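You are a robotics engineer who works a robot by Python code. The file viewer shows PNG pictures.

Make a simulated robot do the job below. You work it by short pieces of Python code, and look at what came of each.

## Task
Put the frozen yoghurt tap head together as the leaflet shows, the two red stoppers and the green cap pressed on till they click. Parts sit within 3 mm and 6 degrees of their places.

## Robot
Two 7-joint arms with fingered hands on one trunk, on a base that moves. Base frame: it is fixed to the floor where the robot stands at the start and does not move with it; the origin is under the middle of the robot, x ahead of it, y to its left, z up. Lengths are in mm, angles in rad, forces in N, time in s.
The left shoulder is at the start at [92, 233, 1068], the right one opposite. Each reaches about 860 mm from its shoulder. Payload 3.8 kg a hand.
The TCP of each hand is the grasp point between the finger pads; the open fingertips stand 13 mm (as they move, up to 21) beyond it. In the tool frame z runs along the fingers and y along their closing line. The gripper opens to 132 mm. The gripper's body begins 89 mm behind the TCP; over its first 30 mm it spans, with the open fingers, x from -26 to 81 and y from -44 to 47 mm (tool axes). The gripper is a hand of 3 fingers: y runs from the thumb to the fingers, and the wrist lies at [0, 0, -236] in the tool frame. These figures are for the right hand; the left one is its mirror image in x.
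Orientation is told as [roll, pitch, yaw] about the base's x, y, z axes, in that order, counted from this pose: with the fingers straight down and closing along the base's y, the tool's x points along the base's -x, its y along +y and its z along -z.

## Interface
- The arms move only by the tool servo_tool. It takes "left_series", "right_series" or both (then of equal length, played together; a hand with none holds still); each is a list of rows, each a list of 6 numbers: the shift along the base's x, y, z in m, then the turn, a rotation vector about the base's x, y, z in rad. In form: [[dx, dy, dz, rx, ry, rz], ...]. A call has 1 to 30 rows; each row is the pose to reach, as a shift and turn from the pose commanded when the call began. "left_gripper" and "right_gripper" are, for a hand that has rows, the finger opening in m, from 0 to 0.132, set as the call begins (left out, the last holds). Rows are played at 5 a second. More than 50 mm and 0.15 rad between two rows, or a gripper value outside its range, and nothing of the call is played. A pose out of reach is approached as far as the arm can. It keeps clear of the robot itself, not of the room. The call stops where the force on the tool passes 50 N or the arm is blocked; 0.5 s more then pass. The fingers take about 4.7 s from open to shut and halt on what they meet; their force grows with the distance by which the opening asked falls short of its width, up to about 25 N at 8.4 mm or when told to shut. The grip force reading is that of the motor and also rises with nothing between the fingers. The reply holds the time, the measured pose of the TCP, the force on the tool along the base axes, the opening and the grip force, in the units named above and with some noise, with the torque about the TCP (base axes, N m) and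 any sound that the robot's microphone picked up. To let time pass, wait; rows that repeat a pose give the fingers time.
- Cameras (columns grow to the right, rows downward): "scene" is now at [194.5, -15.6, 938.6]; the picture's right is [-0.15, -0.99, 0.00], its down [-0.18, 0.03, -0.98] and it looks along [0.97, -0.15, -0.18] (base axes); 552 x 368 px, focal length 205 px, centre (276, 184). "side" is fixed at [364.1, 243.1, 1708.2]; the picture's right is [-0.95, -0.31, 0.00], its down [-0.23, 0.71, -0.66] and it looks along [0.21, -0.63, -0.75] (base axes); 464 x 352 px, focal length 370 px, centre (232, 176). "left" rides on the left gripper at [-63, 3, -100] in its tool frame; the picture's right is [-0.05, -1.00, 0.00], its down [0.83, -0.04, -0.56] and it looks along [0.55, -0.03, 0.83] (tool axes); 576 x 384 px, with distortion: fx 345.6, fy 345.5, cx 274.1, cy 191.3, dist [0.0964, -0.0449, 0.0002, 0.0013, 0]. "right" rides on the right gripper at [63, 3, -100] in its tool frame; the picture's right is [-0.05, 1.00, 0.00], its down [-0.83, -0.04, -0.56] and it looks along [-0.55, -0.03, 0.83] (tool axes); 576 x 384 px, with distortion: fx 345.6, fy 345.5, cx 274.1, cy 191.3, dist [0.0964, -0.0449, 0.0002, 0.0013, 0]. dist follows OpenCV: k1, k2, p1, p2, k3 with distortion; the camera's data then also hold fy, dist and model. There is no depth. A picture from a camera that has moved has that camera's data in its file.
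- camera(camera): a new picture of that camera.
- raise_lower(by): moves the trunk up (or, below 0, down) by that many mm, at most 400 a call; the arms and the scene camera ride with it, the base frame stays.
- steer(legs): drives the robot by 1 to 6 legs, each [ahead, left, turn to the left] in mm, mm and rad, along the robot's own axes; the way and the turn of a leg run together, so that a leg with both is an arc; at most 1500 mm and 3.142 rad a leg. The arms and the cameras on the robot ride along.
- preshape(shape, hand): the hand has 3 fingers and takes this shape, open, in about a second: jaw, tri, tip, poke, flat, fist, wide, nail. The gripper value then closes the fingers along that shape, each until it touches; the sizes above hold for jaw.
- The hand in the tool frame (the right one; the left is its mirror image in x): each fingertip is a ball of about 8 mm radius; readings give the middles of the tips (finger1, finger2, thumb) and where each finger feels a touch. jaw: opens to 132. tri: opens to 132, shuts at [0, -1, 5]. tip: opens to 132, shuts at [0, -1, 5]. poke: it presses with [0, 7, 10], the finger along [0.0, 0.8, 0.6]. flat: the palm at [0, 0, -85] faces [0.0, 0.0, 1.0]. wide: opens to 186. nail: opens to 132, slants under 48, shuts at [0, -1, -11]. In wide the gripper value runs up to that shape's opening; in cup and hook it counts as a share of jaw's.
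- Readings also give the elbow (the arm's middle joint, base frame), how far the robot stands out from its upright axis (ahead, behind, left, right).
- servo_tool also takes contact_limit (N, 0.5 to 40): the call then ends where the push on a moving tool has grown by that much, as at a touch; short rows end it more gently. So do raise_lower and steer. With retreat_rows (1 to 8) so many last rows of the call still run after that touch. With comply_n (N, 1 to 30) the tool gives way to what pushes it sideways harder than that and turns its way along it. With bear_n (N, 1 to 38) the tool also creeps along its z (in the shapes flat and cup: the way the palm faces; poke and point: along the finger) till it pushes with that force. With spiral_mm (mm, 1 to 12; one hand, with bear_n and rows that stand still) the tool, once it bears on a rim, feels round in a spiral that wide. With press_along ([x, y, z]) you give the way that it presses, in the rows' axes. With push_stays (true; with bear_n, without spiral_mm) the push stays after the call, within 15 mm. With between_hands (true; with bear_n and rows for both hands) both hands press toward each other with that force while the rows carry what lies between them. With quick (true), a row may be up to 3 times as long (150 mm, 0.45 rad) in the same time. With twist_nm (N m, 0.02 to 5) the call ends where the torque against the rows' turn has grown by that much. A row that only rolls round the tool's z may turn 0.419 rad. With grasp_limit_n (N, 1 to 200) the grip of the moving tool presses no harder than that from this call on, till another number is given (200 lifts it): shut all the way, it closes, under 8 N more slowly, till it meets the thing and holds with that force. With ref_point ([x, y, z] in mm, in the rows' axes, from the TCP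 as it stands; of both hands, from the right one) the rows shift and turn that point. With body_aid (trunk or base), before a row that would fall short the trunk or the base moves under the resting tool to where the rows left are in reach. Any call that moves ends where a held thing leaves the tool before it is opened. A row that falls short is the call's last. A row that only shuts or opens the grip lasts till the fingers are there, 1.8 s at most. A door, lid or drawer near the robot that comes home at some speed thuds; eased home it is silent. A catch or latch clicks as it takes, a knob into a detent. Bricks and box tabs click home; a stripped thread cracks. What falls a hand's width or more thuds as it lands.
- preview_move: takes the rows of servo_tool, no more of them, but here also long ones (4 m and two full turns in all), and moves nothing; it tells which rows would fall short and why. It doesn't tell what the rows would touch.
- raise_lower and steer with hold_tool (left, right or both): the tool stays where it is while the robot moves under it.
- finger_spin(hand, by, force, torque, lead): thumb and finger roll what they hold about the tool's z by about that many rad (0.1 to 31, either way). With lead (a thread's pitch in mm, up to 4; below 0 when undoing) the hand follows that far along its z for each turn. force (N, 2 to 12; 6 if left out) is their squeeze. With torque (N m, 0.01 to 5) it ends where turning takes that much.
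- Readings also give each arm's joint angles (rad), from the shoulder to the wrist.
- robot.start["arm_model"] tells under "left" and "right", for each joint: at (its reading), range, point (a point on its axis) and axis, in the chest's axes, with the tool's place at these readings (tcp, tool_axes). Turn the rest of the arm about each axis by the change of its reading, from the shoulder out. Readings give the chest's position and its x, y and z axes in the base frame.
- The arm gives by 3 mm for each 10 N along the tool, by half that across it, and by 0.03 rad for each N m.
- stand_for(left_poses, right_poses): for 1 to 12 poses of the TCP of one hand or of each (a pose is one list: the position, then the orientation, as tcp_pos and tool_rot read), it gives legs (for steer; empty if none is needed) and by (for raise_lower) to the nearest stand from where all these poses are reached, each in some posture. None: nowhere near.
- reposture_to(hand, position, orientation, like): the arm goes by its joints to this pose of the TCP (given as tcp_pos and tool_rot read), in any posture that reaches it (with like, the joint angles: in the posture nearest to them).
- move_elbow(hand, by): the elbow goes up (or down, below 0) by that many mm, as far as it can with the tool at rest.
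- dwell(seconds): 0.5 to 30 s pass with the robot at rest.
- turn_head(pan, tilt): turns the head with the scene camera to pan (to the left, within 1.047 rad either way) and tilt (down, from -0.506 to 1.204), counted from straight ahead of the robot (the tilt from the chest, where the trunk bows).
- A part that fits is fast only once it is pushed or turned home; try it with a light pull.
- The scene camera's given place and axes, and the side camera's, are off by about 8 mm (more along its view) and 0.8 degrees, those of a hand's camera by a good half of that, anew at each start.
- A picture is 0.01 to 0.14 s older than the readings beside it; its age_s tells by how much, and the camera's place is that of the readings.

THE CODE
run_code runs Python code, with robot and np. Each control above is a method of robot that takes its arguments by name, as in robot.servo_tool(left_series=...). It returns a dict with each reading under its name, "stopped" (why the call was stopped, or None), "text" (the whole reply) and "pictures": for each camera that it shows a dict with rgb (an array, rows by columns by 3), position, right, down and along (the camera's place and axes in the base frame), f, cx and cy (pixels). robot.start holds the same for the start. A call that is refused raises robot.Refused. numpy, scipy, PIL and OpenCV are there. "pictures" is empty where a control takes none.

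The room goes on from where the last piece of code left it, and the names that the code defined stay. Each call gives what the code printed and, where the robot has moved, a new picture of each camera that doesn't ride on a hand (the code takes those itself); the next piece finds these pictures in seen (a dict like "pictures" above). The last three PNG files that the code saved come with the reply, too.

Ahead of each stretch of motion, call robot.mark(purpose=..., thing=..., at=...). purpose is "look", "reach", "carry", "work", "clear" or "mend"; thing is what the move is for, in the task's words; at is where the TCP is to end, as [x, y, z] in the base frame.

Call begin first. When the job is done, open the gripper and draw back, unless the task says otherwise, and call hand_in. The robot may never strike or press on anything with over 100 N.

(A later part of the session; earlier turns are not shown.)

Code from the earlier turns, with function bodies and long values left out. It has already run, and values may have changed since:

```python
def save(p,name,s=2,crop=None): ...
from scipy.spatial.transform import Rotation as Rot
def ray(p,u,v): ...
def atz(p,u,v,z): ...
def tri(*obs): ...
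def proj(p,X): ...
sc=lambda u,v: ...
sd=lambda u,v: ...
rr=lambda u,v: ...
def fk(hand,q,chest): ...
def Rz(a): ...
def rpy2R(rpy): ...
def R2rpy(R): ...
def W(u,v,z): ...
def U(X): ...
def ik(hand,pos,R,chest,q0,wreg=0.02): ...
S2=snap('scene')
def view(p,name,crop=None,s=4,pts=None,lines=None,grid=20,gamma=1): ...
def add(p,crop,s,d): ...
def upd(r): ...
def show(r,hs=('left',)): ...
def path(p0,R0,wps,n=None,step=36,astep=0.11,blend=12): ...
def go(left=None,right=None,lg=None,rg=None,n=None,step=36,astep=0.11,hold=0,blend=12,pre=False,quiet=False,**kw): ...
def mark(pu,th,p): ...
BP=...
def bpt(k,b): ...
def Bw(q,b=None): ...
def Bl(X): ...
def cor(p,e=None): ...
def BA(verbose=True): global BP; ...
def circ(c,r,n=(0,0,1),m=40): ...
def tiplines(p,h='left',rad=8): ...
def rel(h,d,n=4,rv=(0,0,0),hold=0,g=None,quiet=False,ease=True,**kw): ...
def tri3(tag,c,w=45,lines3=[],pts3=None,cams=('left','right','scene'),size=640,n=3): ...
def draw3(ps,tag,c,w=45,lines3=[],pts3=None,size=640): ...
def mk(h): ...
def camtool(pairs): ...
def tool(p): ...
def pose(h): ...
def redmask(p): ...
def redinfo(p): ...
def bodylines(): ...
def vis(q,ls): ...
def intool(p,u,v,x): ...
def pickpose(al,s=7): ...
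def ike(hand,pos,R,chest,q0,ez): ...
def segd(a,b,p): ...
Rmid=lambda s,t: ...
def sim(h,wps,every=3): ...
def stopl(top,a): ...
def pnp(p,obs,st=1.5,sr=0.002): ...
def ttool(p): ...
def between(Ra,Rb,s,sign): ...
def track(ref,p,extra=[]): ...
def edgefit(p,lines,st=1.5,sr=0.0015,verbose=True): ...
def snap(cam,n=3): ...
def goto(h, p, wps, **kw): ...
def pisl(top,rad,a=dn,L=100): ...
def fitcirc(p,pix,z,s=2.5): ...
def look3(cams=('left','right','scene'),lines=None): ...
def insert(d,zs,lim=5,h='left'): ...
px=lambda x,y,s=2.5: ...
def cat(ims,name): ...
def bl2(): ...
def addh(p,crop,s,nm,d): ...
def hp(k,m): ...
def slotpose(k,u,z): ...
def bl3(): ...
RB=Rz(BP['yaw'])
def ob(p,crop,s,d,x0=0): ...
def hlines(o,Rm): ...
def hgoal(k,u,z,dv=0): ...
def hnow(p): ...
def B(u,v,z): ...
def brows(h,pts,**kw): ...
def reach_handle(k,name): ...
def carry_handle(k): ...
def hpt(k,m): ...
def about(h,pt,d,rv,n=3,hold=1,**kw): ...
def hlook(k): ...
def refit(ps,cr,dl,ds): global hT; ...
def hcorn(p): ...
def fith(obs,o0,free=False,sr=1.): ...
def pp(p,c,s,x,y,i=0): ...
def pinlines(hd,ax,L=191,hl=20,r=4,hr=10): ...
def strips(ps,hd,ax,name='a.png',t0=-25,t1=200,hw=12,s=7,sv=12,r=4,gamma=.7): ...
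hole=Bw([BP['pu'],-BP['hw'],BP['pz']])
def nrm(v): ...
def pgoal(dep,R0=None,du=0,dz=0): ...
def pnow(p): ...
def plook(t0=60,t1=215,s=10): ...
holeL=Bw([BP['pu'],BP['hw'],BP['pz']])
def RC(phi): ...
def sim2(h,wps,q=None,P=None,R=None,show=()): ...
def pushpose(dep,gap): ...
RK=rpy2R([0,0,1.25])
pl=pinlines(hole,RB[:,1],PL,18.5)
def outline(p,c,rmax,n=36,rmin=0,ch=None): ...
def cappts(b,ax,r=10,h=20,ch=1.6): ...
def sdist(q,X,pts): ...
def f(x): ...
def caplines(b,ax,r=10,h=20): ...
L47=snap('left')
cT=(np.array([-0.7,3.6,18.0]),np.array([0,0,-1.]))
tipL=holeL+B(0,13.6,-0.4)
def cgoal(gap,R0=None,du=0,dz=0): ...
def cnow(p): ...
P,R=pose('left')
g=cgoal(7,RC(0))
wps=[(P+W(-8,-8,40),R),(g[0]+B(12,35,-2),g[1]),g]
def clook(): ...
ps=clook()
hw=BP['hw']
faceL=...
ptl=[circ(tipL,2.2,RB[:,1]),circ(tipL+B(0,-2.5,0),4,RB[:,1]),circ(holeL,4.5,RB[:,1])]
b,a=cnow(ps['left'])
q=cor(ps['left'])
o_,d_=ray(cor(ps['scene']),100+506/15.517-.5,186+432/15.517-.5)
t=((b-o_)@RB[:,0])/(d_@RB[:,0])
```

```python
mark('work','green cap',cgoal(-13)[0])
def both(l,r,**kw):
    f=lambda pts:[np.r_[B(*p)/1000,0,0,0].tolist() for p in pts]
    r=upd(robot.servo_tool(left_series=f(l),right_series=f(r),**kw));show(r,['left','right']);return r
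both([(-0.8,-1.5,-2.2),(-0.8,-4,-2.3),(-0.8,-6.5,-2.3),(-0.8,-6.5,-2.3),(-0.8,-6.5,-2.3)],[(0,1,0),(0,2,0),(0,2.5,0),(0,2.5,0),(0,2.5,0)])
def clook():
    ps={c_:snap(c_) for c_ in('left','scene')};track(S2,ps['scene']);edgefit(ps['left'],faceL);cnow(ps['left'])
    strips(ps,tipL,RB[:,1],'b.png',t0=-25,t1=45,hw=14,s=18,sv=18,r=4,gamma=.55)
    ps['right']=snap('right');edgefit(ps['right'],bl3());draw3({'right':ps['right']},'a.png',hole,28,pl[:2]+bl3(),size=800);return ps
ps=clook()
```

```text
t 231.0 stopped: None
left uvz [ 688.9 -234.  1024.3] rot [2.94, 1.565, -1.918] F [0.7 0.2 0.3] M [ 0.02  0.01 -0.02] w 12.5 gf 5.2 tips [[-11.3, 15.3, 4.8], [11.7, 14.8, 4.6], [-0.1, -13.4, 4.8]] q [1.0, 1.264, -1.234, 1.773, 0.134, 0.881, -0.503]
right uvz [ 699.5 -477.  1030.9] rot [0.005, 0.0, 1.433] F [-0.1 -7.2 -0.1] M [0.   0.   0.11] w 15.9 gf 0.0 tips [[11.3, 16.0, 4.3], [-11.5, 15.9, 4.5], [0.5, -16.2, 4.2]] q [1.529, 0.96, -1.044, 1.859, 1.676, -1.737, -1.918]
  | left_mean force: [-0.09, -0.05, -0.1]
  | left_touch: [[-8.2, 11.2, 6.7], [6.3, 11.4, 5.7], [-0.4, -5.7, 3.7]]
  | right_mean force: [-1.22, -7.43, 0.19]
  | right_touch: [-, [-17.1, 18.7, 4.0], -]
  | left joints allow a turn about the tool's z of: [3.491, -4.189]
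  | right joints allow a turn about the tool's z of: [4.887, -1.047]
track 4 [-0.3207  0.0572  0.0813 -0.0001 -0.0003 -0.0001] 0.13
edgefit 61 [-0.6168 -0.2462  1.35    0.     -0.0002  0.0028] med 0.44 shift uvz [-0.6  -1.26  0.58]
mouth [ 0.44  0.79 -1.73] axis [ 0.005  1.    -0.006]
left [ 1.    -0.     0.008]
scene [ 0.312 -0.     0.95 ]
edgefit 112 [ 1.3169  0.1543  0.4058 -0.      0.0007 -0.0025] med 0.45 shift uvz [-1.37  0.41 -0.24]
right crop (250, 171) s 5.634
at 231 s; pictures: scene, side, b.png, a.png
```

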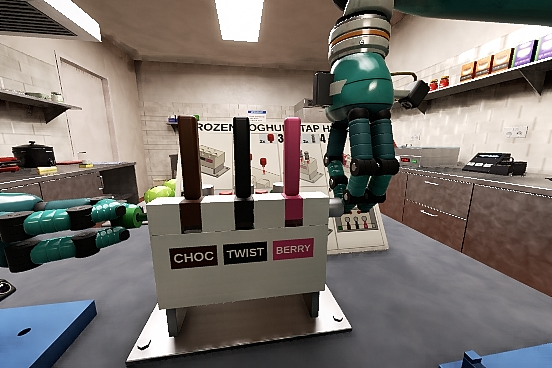

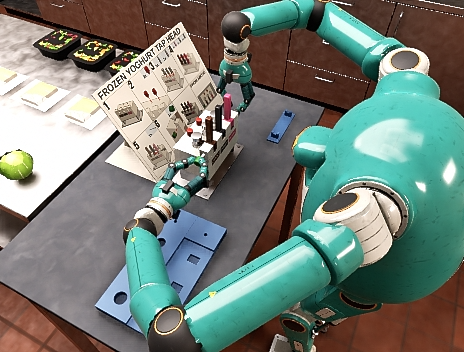

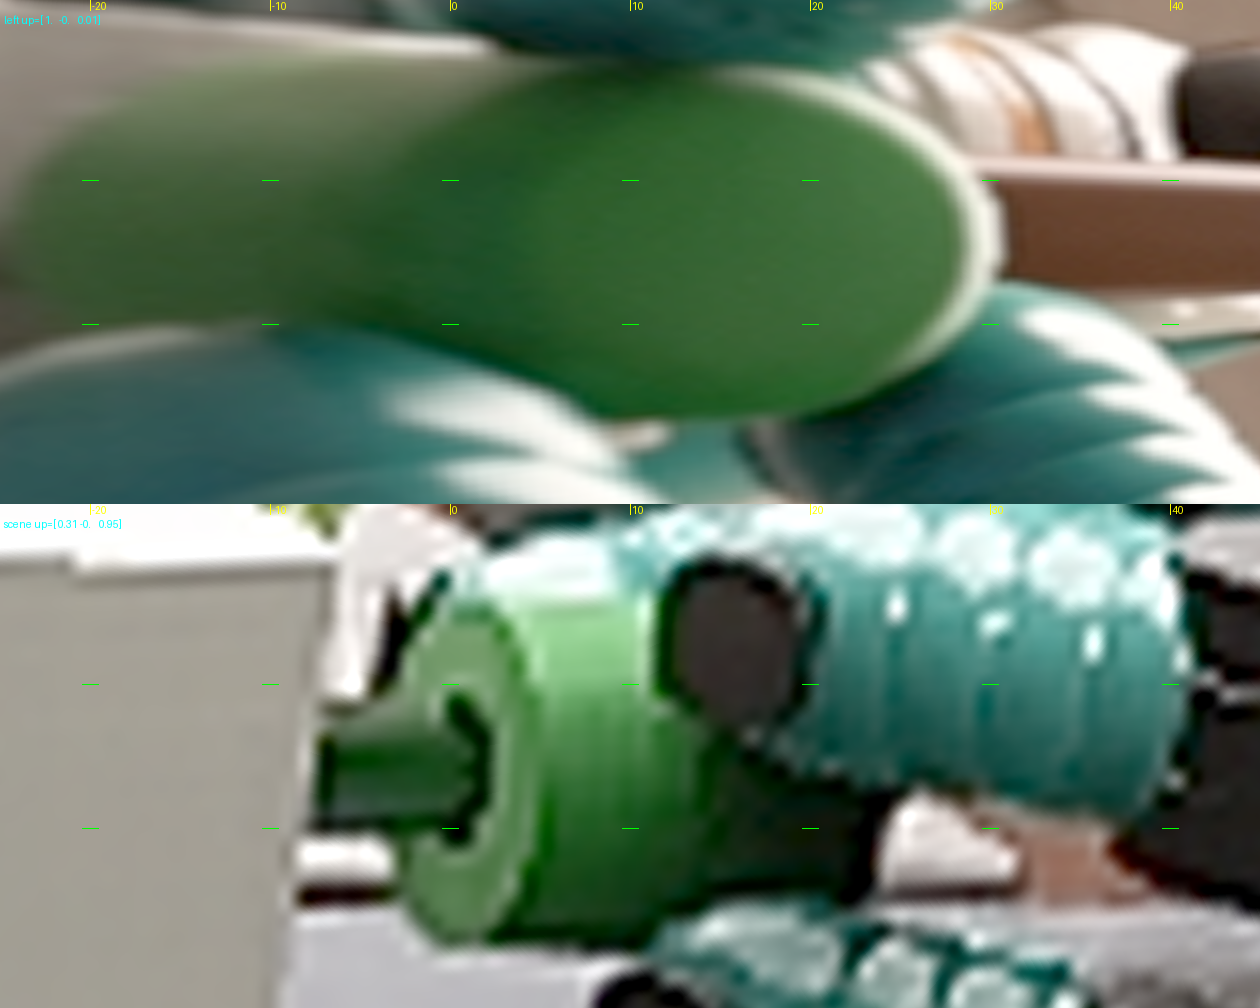

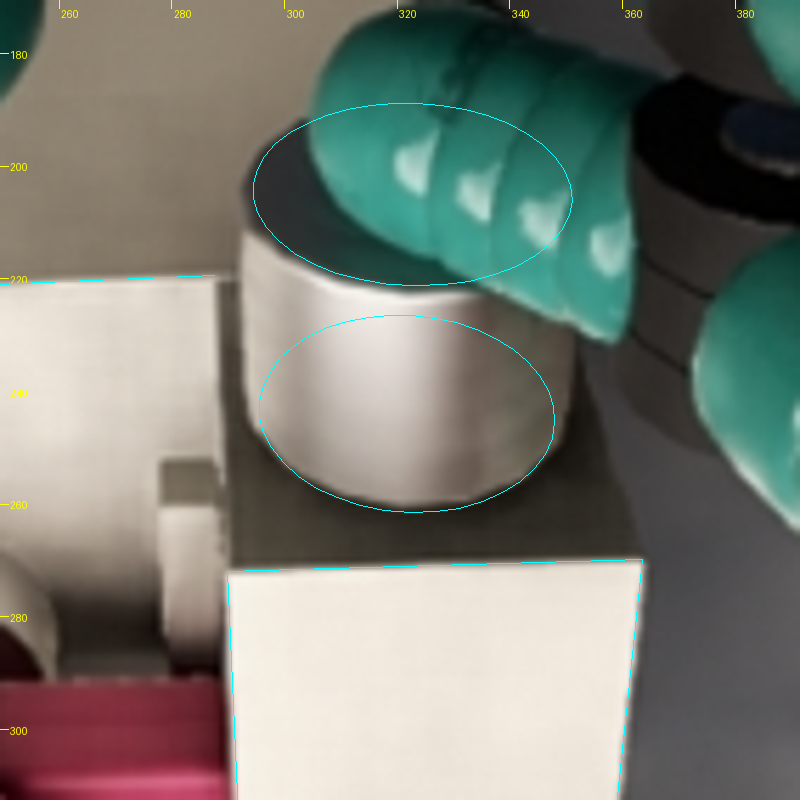

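```python
brows('left',[(-0.7,-x,0.2) for x in (1.5,3.5,5.5,7.5,9,10.5,12)],contact_limit=3.5)
ps=clook()
```

```text
t 232.9 stopped: None
left uvz [ 687.2 -246.7 1023.6] rot [2.878, 1.565, -1.98] F [-0.   3.4  0.5] M [ 0.01  0.   -0.03] w 11.1 gf 6.5 tips [[-11.3, 15.3, 4.8], [12.1, 14.2, 4.2], [-0.1, -13.4, 4.8]] q [1.004, 1.246, -1.232, 1.791, 0.129, 0.846, -0.499]
  | left_touch: [[-7.9, 10.8, 6.7], [7.0, 10.4, 6.9], [-0.4, -5.6, 3.6]]
  | right_touch: [-, [-16.6, 19.1, 2.6], -]
  | left joints allow a turn about the tool's z of: [3.491, -4.189]
track 4 [-0.3391  0.1752  0.2017 -0.     -0.0001 -0.0002] 0.12
edgefit 61 [-1.441  -0.2412  1.0806  0.     -0.0002  0.0053] med 0.23 shift uvz [-1.42 -1.03  0.49]
mouth [ -0.51 -10.12  -1.26] axis [ 0.005  1.    -0.006]
left [ 1.     0.    -0.007]
scene [0.312 0.    0.95 ]
edgefit 112 [ 1.3103  0.1008  0.4862  0.      0.0011 -0.0025] med 0.44 shift uvz [-1.41  0.41 -0.34]
right crop (250, 171) s 5.634
at 233 s; pictures: scene, side, b.png, a.png
```

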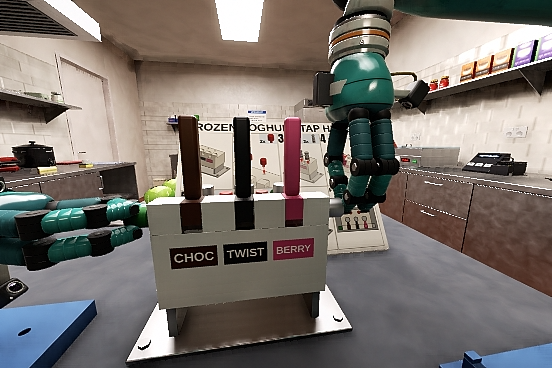

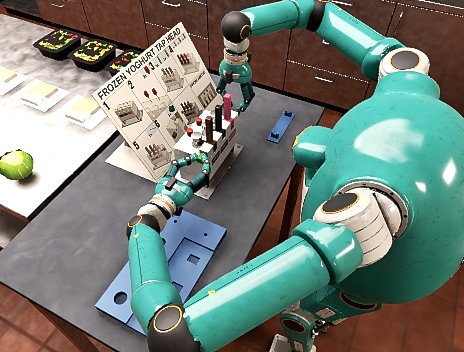

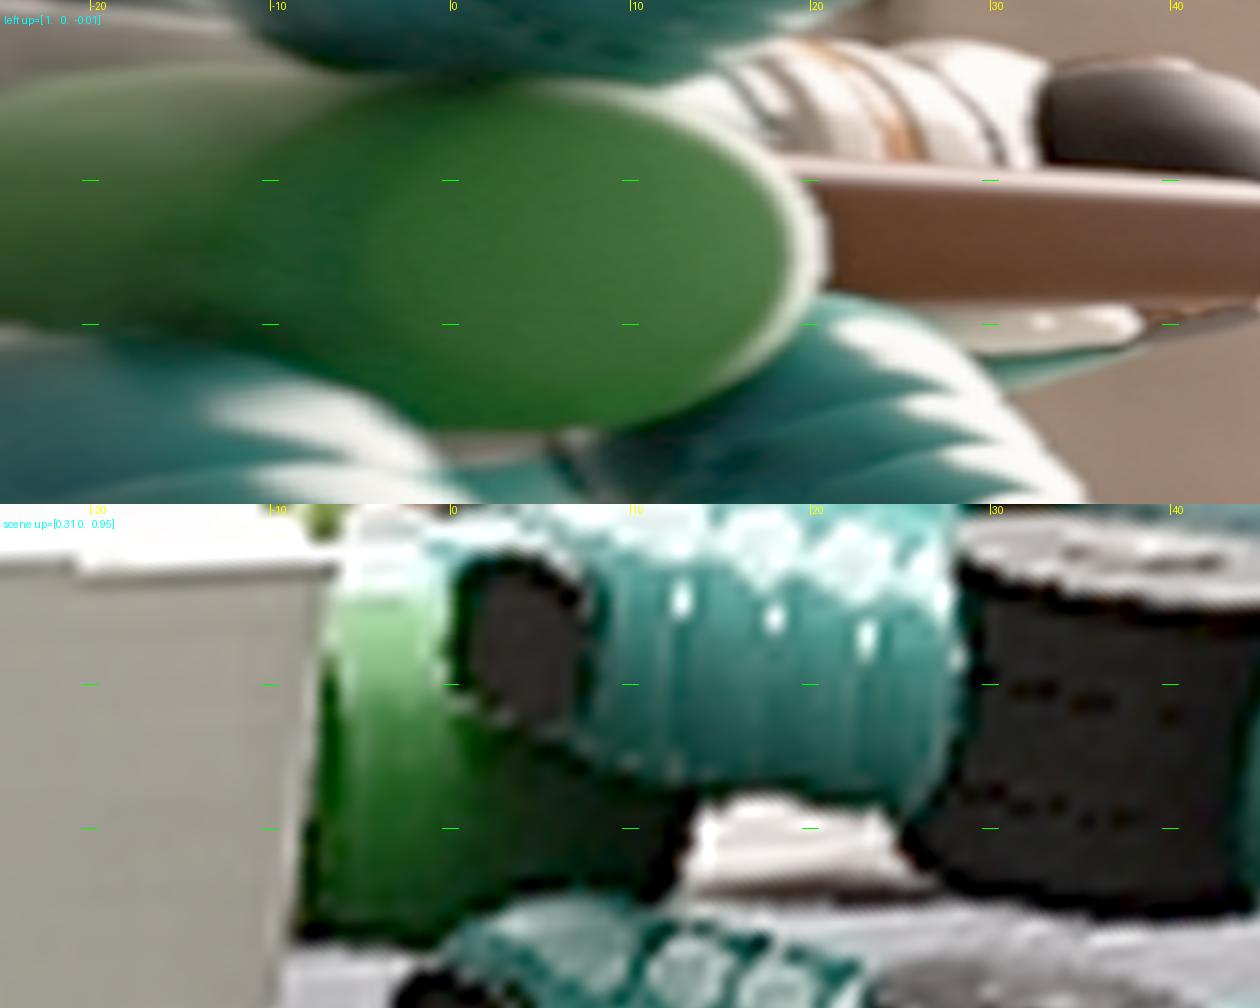

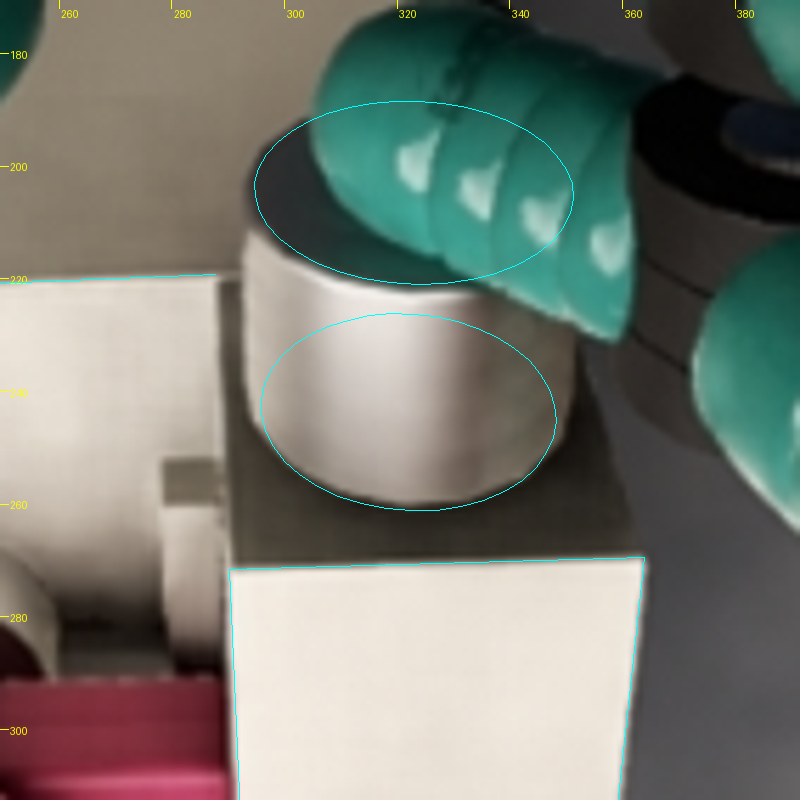

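```python
r=both([(0,-x,0) for x in(0,0.5,2,3.5,5,6,6,6)],[(0,x,0) for x in(1,2,2,2,2,2,2,2)],left_gripper=0,grasp_limit_n=12)
print([l for l in r['text'].split('\n') if 'heard' in l or 'sound' in l])
ps=clook()
```

```text
t 234.7 stopped: None
left uvz [ 686.5 -248.8 1024.3] rot [2.962, 1.567, -1.898] F [0.4 9.2 3.6] M [-0.    0.01 -0.03] w 12.1 gf 11.5 tips [[-11.9, 13.9, 3.8], [12.1, 13.1, 3.6], [-0.1, -13.4, 4.8]] q [1.005, 1.241, -1.23, 1.792, 0.129, 0.84, -0.499]
right uvz [ 699.5 -476.6 1030.7] rot [0.007, 0.002, 1.433] F [  0.5 -10.8   0.4] M [0.01 0.02 0.2 ] w 16.0 gf 0.1 tips [[11.3, 16.0, 4.3], [-11.5, 15.9, 4.5], [0.5, -16.2, 4.2]] q [1.529, 0.96, -1.045, 1.857, 1.674, -1.738, -1.918]
  | left_mean force: [1.43, 9.01, 3.35]
  | left_touch: [[-7.2, 11.2, 3.6], [7.4, 9.8, 4.5], [0.3, -6.3, 3.7]]
  | right_mean force: [-0.82, -11.03, 0.41]
  | right_touch: [-, [-17.0, 19.2, 2.8], -]
  | left joints allow a turn about the tool's z of: [3.491, -4.189]
  | right joints allow a turn about the tool's z of: [4.887, -1.047]
  | heard: snap
['heard: snap']
track 4 [-0.1906  0.1787  0.1667 -0.0001 -0.0003 -0.0003] 0.09
edgefit 59 [-0.7539  0.1066  1.049  -0.     -0.0002  0.003 ] med 0.3 shift uvz [-0.72 -0.81  0.72]
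mouth [ -0.44 -12.66  -1.19] axis [ 0.005  1.    -0.007]
left [ 1.    -0.    -0.007]
scene [0.312 0.    0.95 ]
edgefit 108 [ 1.4777  0.7963 -0.9071 -0.0004  0.0002 -0.0009] med 0.43 shift uvz [-1.48  0.25  1.22]
right crop (249, 170) s 5.556
at 235 s; pictures: scene, side, b.png, a.png
```

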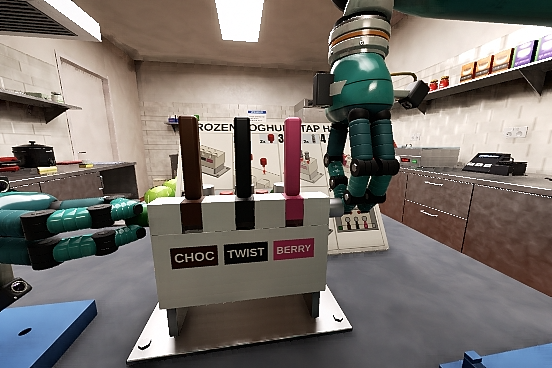

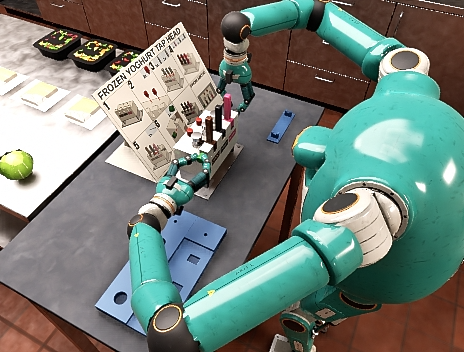

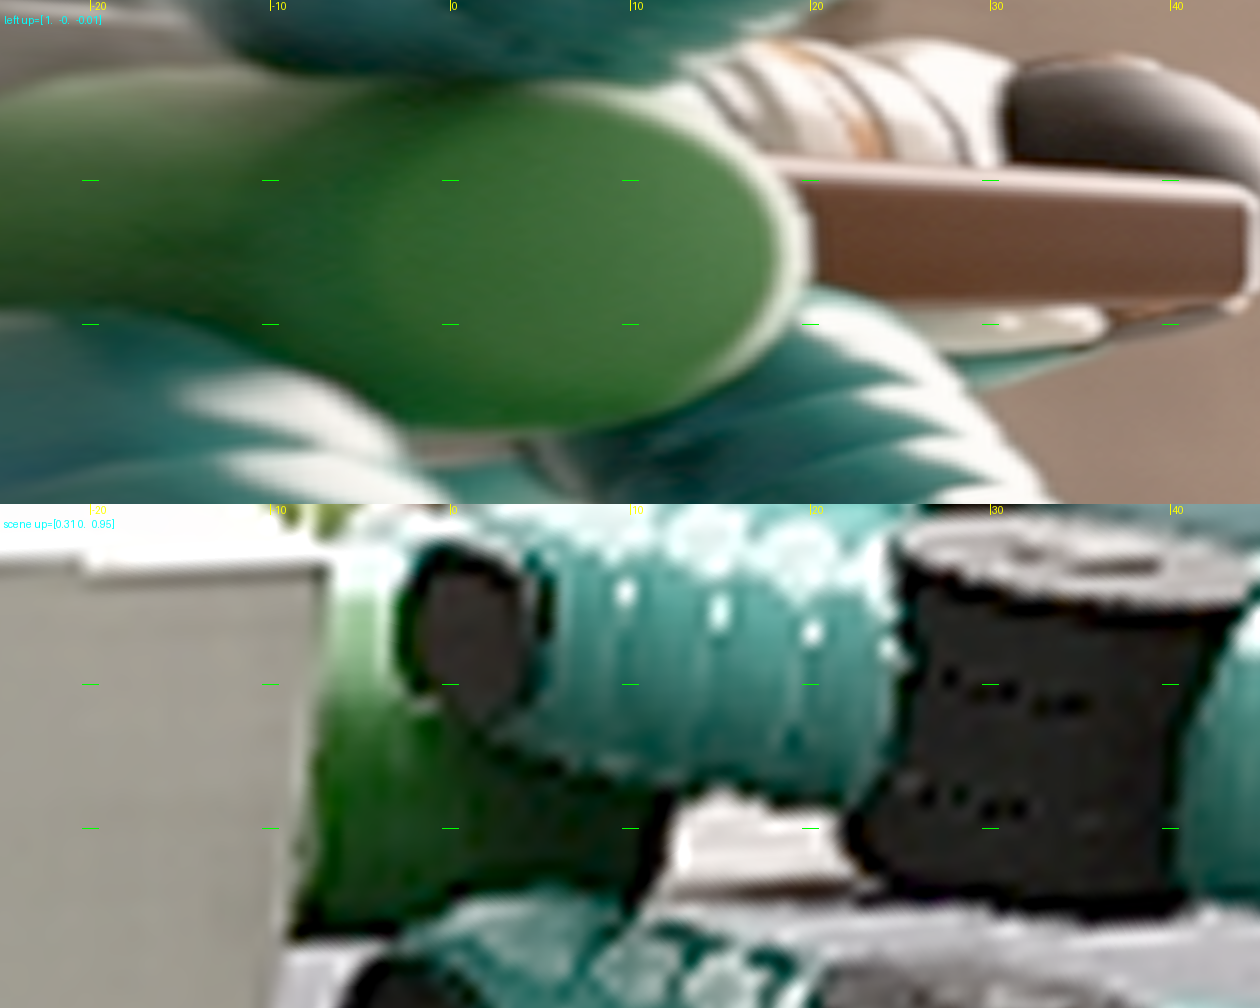

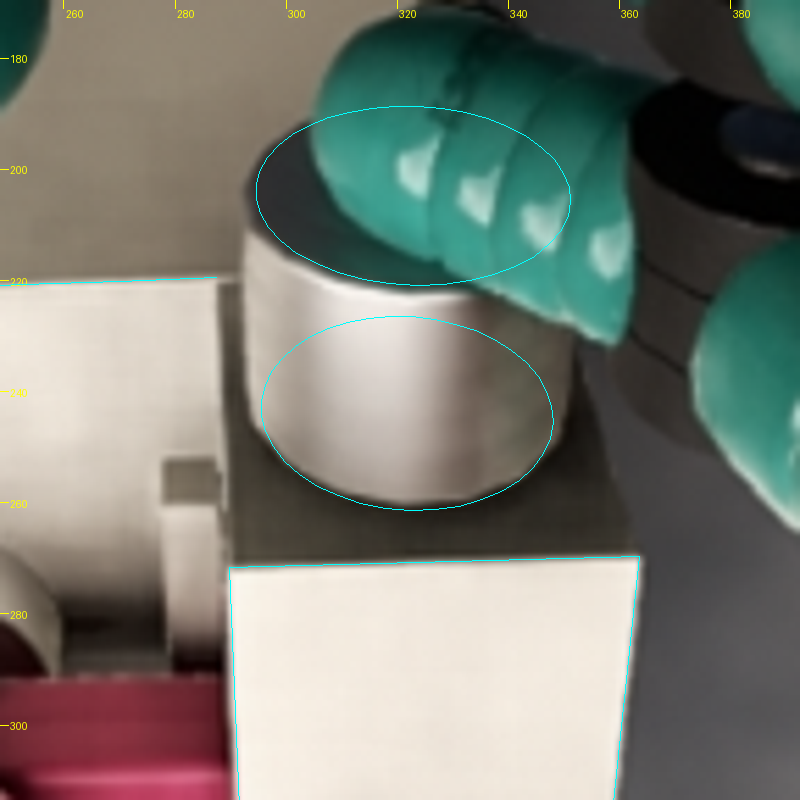

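```python
r=both([(0,x,0.4) for x in(2,4.5,6.5,7.5,7.5,7.5)],[(0,-x,0) for x in(1,3,6,9,10,10)])
ps=clook()
```

```text
t 236.1 stopped: None
left uvz [ 685.2 -247.5 1023.9] rot [2.918, 1.565, -1.944] F [ 0.  -2.8  0.6] M [-0.01 -0.01 -0.05] w 11.7 gf 12.0 tips [[-12.2, 14.6, 5.0], [11.7, 14.0, 3.9], [-0.1, -13.4, 4.8]] q [1.004, 1.244, -1.229, 1.792, 0.127, 0.846, -0.497]
right uvz [ 701.  -484.4 1031. ] rot [0.007, -0.006, 1.431] F [-1.4  0.6 -0.1] M [-0.01 -0.    0.  ] w 16.1 gf 0.1 tips [[11.3, 16.0, 4.3], [-11.5, 15.9, 4.5], [0.5, -16.2, 4.2]] q [1.52, 0.979, -1.038, 1.862, 1.676, -1.733, -1.929]
  | left_touch: [[-8.2, 9.7, 6.2], [6.8, 10.3, 5.0], [-0.2, -5.5, 3.6]]
  | left joints allow a turn about the tool's z of: [3.491, -4.189]
  | right joints allow a turn about the tool's z of: [4.887, -1.047]
track 4 [-0.3193  0.2275  0.2638 -0.0001 -0.0004 -0.0002] 0.14
edgefit 60 [-0.0641 -0.2298  1.8437 -0.     -0.0001  0.0048] med 0.26 shift uvz [-0.01 -1.65  0.85]
mouth [ -1.22 -10.97  -1.05] axis [ 0.007  1.    -0.006]
left [ 1.     0.    -0.013]
scene [0.311 0.    0.95 ]
edgefit 100 [ 1.8201 -0.3737  0.3047  0.0001 -0.0001 -0.    ] med 0.31 shift uvz [-1.82 -0.07 -0.45]
right crop (253, 183) s 5.714
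at 236 s; pictures: scene, side, b.png, a.png
```

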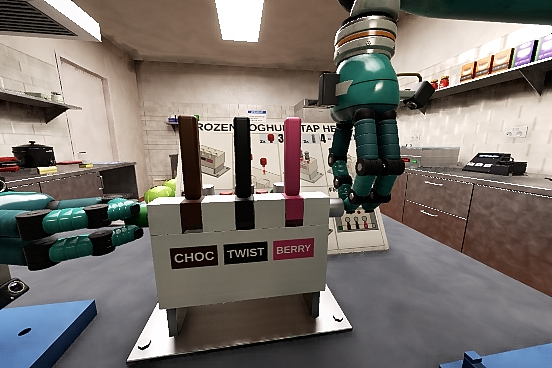

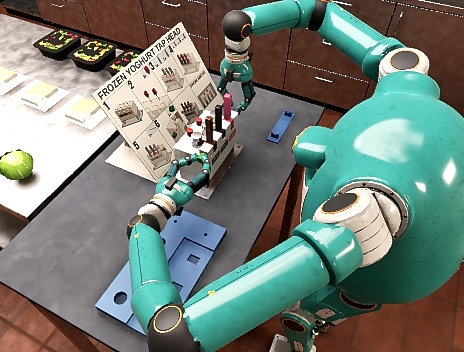

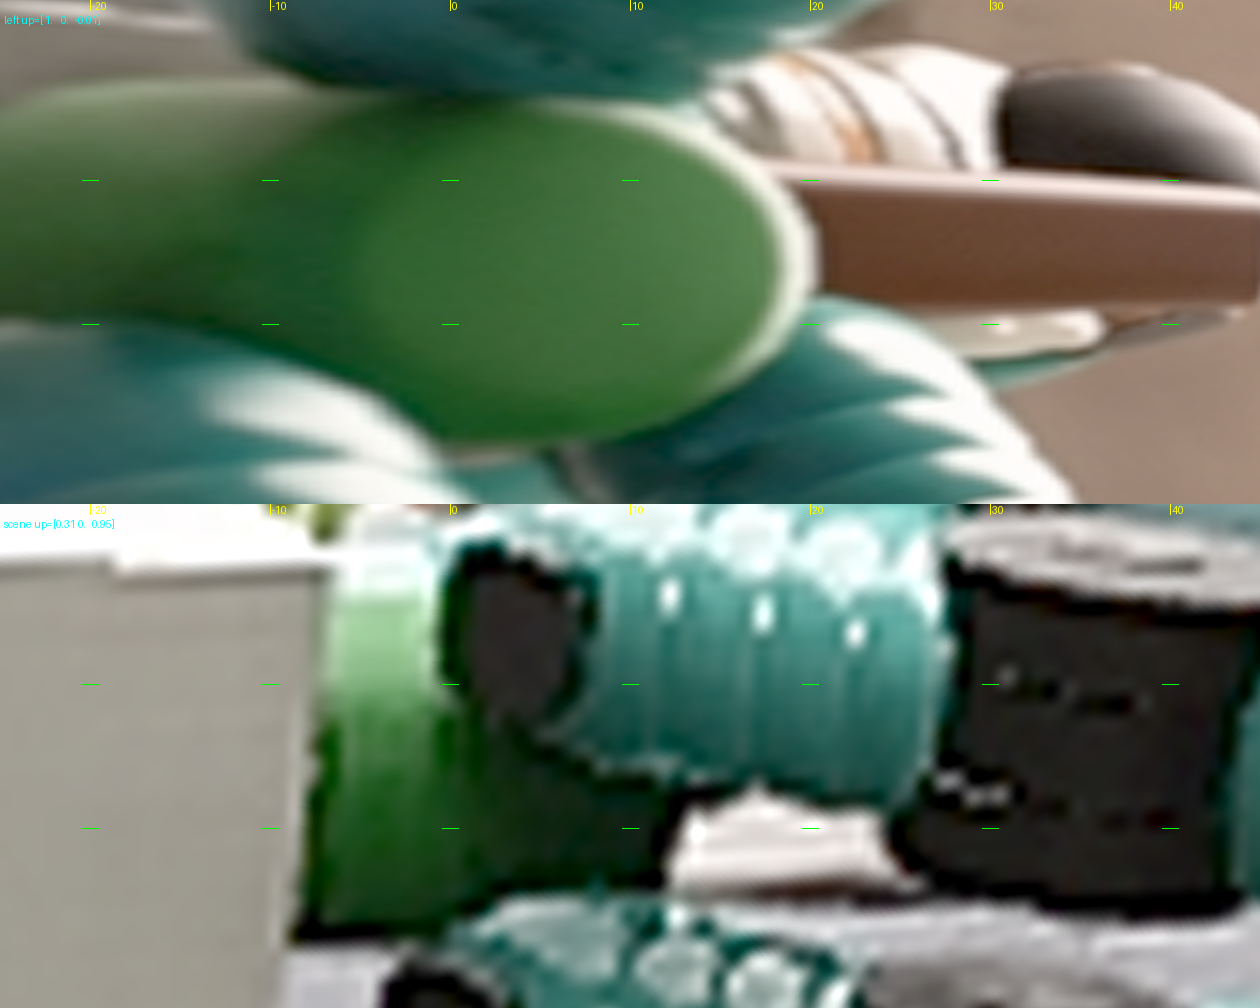

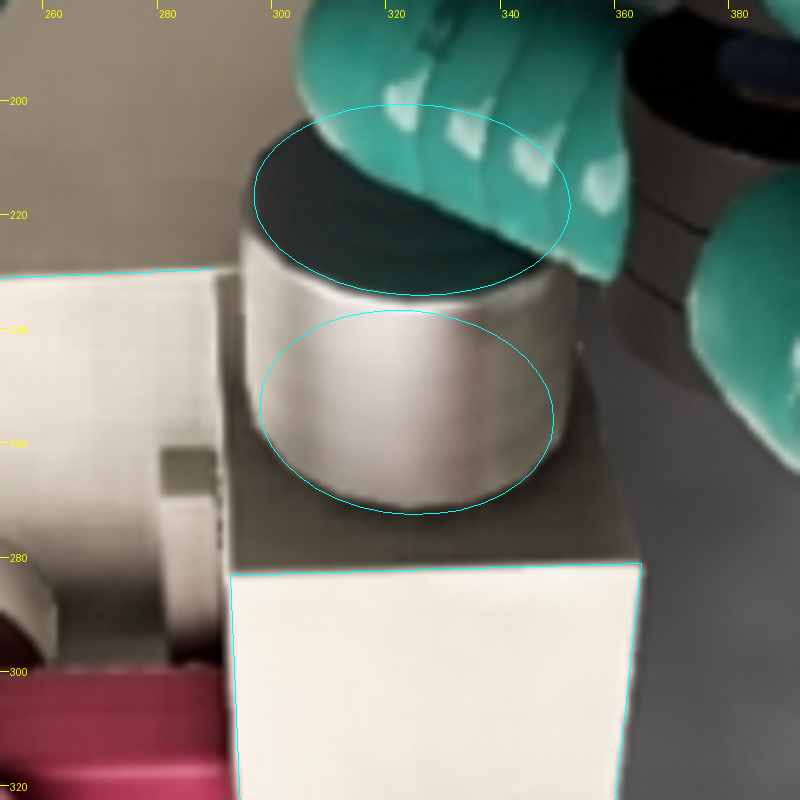

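```python
Pl,Rl=pose('left');Pr,Rr=pose('right')
mark('clear','green cap',Pl+B(0,115,55))
rel('left',B(0,-1.5,0),n=1,g=34,hold=0)
Pl,Rl=pose('left')
go(left=[(Pl+B(0,40,0),Rl),(Pl+B(0,115,55),Rl)],right=[(Pr+B(0,-30,8),Rr),(Pr+B(0,-75,125),Rr)],lg=70,rg=60,n=9,hold=0)
ps={c_:snap(c_) for c_ in('left','scene','right')};track(S2,ps['scene']);edgefit(ps['left'],faceL);edgefit(ps['right'],bl3())
view(ps['scene'],'a.png',(110,100,370,260),6,gamma=.7)
draw3({'left':ps['left']},'b.png',Bw([0,88,25]),80,size=1000)
draw3({'right':ps['right']},'c.png',Bw([-10,-20,25]),95,size=1100)
```

```text
t 237.4 stopped: None
left uvz [ 686.5 -247.9 1025. ] rot [2.914, 1.564, -1.941] F [-0.3  0.8  0.3] M [ 0.04 -0.01  0.  ] w 34.1 gf 0.1 tips [[-11.7, 25.0, 5.0], [11.3, 25.3, 5.4], [0.8, -25.7, 3.4]] q [1.002, 1.243, -1.229, 1.796, 0.127, 0.84, -0.497]
  | left joints allow a turn about the tool's z of: [3.491, -4.189]
t 239.8 stopped: None
left uvz [ 685.6 -132.6 1079.8] rot [2.397, 1.563, -2.459] F [-0.8  0.2 -0.3] M [0.02 0.02 0.02] w 69.3 gf 0.0 tips [[-11.5, 42.4, 5.1], [11.8, 42.6, 5.0], [-0.5, -44.0, 3.7]] q [0.99, 1.489, -1.176, 1.703, 0.169, 1.154, -0.407]
right uvz [ 701.3 -559.  1157. ] rot [0.007, -0.004, 1.429] F [-0.3  0.1  0.5] M [-0.    0.01  0.  ] w 59.6 gf 0.1 tips [[11.9, 37.1, 4.9], [-12.5, 37.7, 4.4], [-0.3, -38.2, 4.0]] q [1.822, 1.215, -1.143, 1.737, 1.944, -1.831, -2.152]
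  | left joints allow a turn about the tool's z of: [3.665, -3.665]
  | right joints allow a turn about the tool's z of: [5.585, -0.873]
track 4 [-0.1903  0.1787  0.1666 -0.0001 -0.0003 -0.0003] 0.09
numpy/_core/fromnumeric.py:3860: RuntimeWarning: Mean of empty slice.
  return _methods._mean(a, axis=axis, dtype=dtype,
numpy/_core/_methods.py:144: RuntimeWarning: invalid value encountered in scalar divide
  ret = ret.dtype.type(ret / rcount)
edgefit 0 [0. 0. 0. 0. 0. 0.] med nan shift uvz [0. 0. 0.]
edgefit 307 [-0.0325  1.1986  0.8251  0.      0.0001 -0.    ] med 0.31 shift uvz [ 0.08  1.45 -0.01]
left crop (215, -137) s 3.788
right crop (166, 175) s 5.288
at 240 s; pictures: scene, side, a.png, b.png, c.png
```

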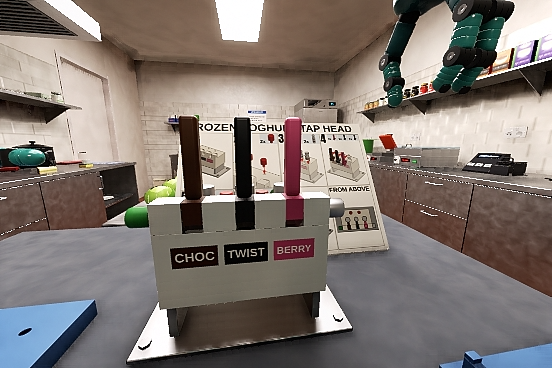

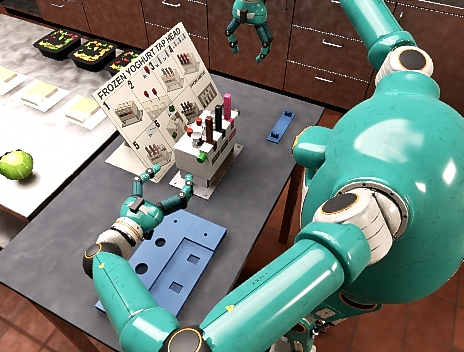

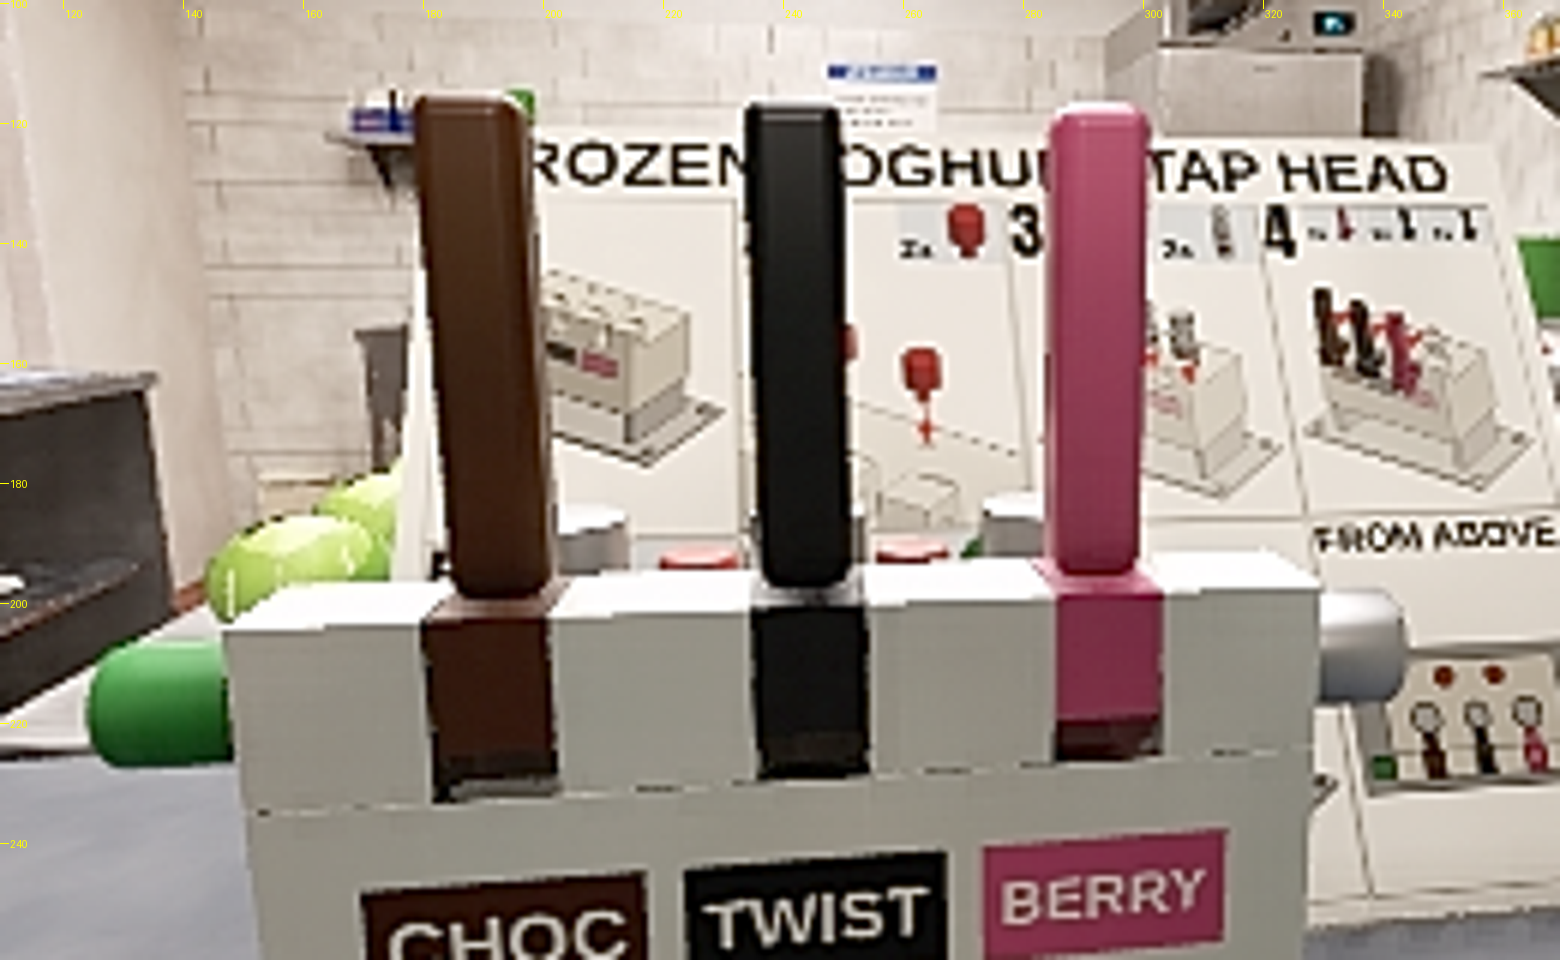

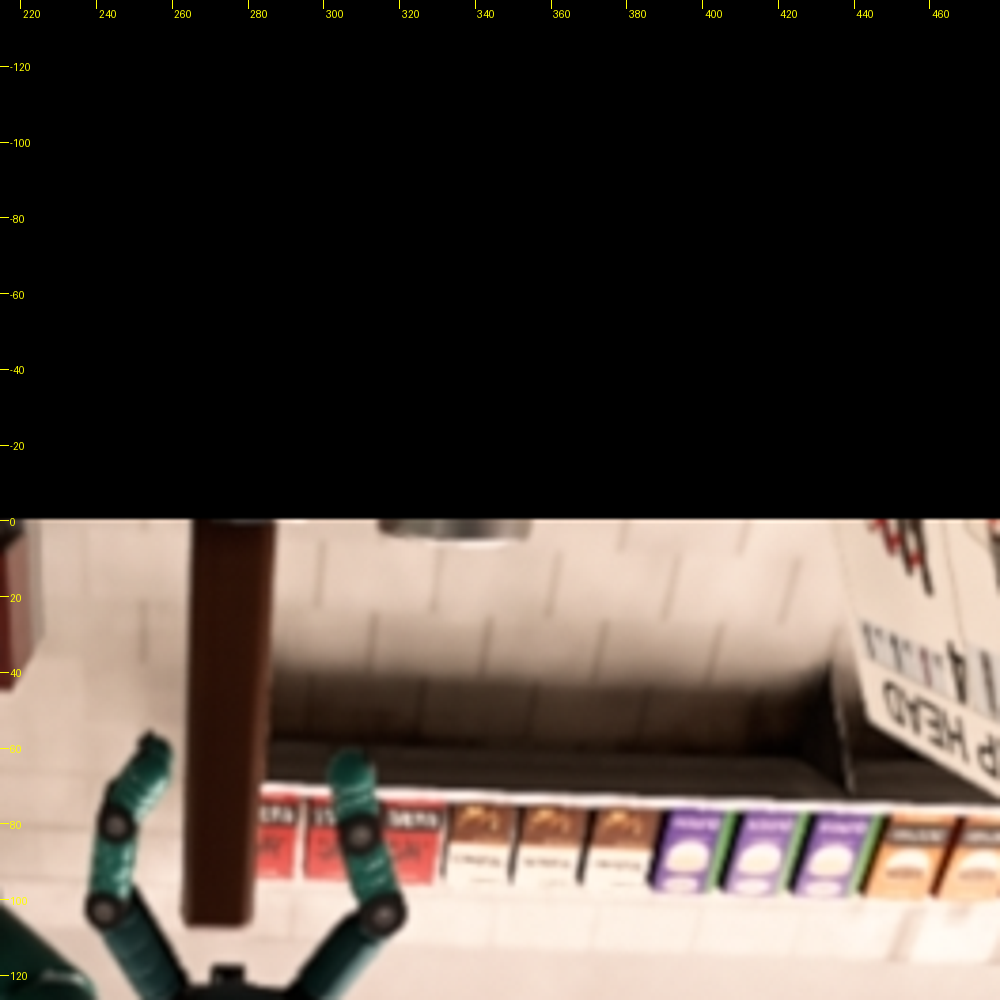

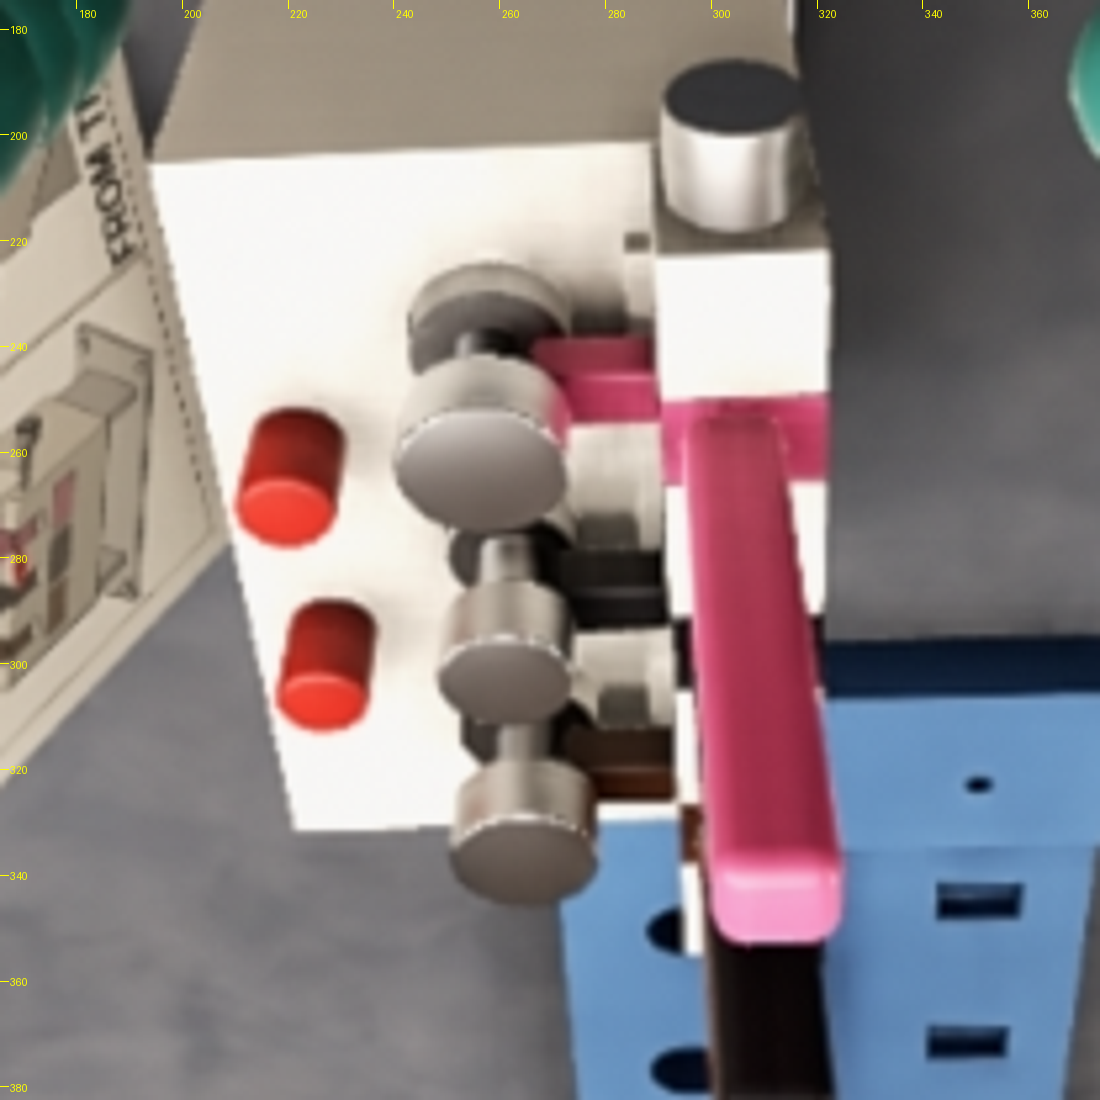

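```python
ls=[]
for k in('pk','bk','br'):
    o=slotpose(k,-42.1,0.3);ls+=[np.array([o+RB@[x,y,z] for z in np.linspace(30,107,6)]) for x in(-5.7,9.5) for y in(-7.6,7.6)]+[hlines(o,RB)[-2]]
ls+=caplines(holeL+B(0,1,0),RB[:,1])+[circ(hole,10.8,RB[:,1]),circ(hole+B(0,-18,0),10.8,RB[:,1])]+bl3()[-3:]
view(ps['scene'],'a.png',(110,100,370,260),6,gamma=.7,lines=vis(cor(ps['scene']),ls))
view(ps['left'],'b.png',(230,0,370,125),8,gamma=.7,lines=vis(cor(ps['left']),ls[10:15]+ls[-1:]))
draw3({'right':ps['right']},'c.png',Bw([-10,-20,25]),95,ls,size=1100)
```

```text
right crop (166, 175) s 5.288
at 240 s; pictures: a.png, b.png, c.png
```

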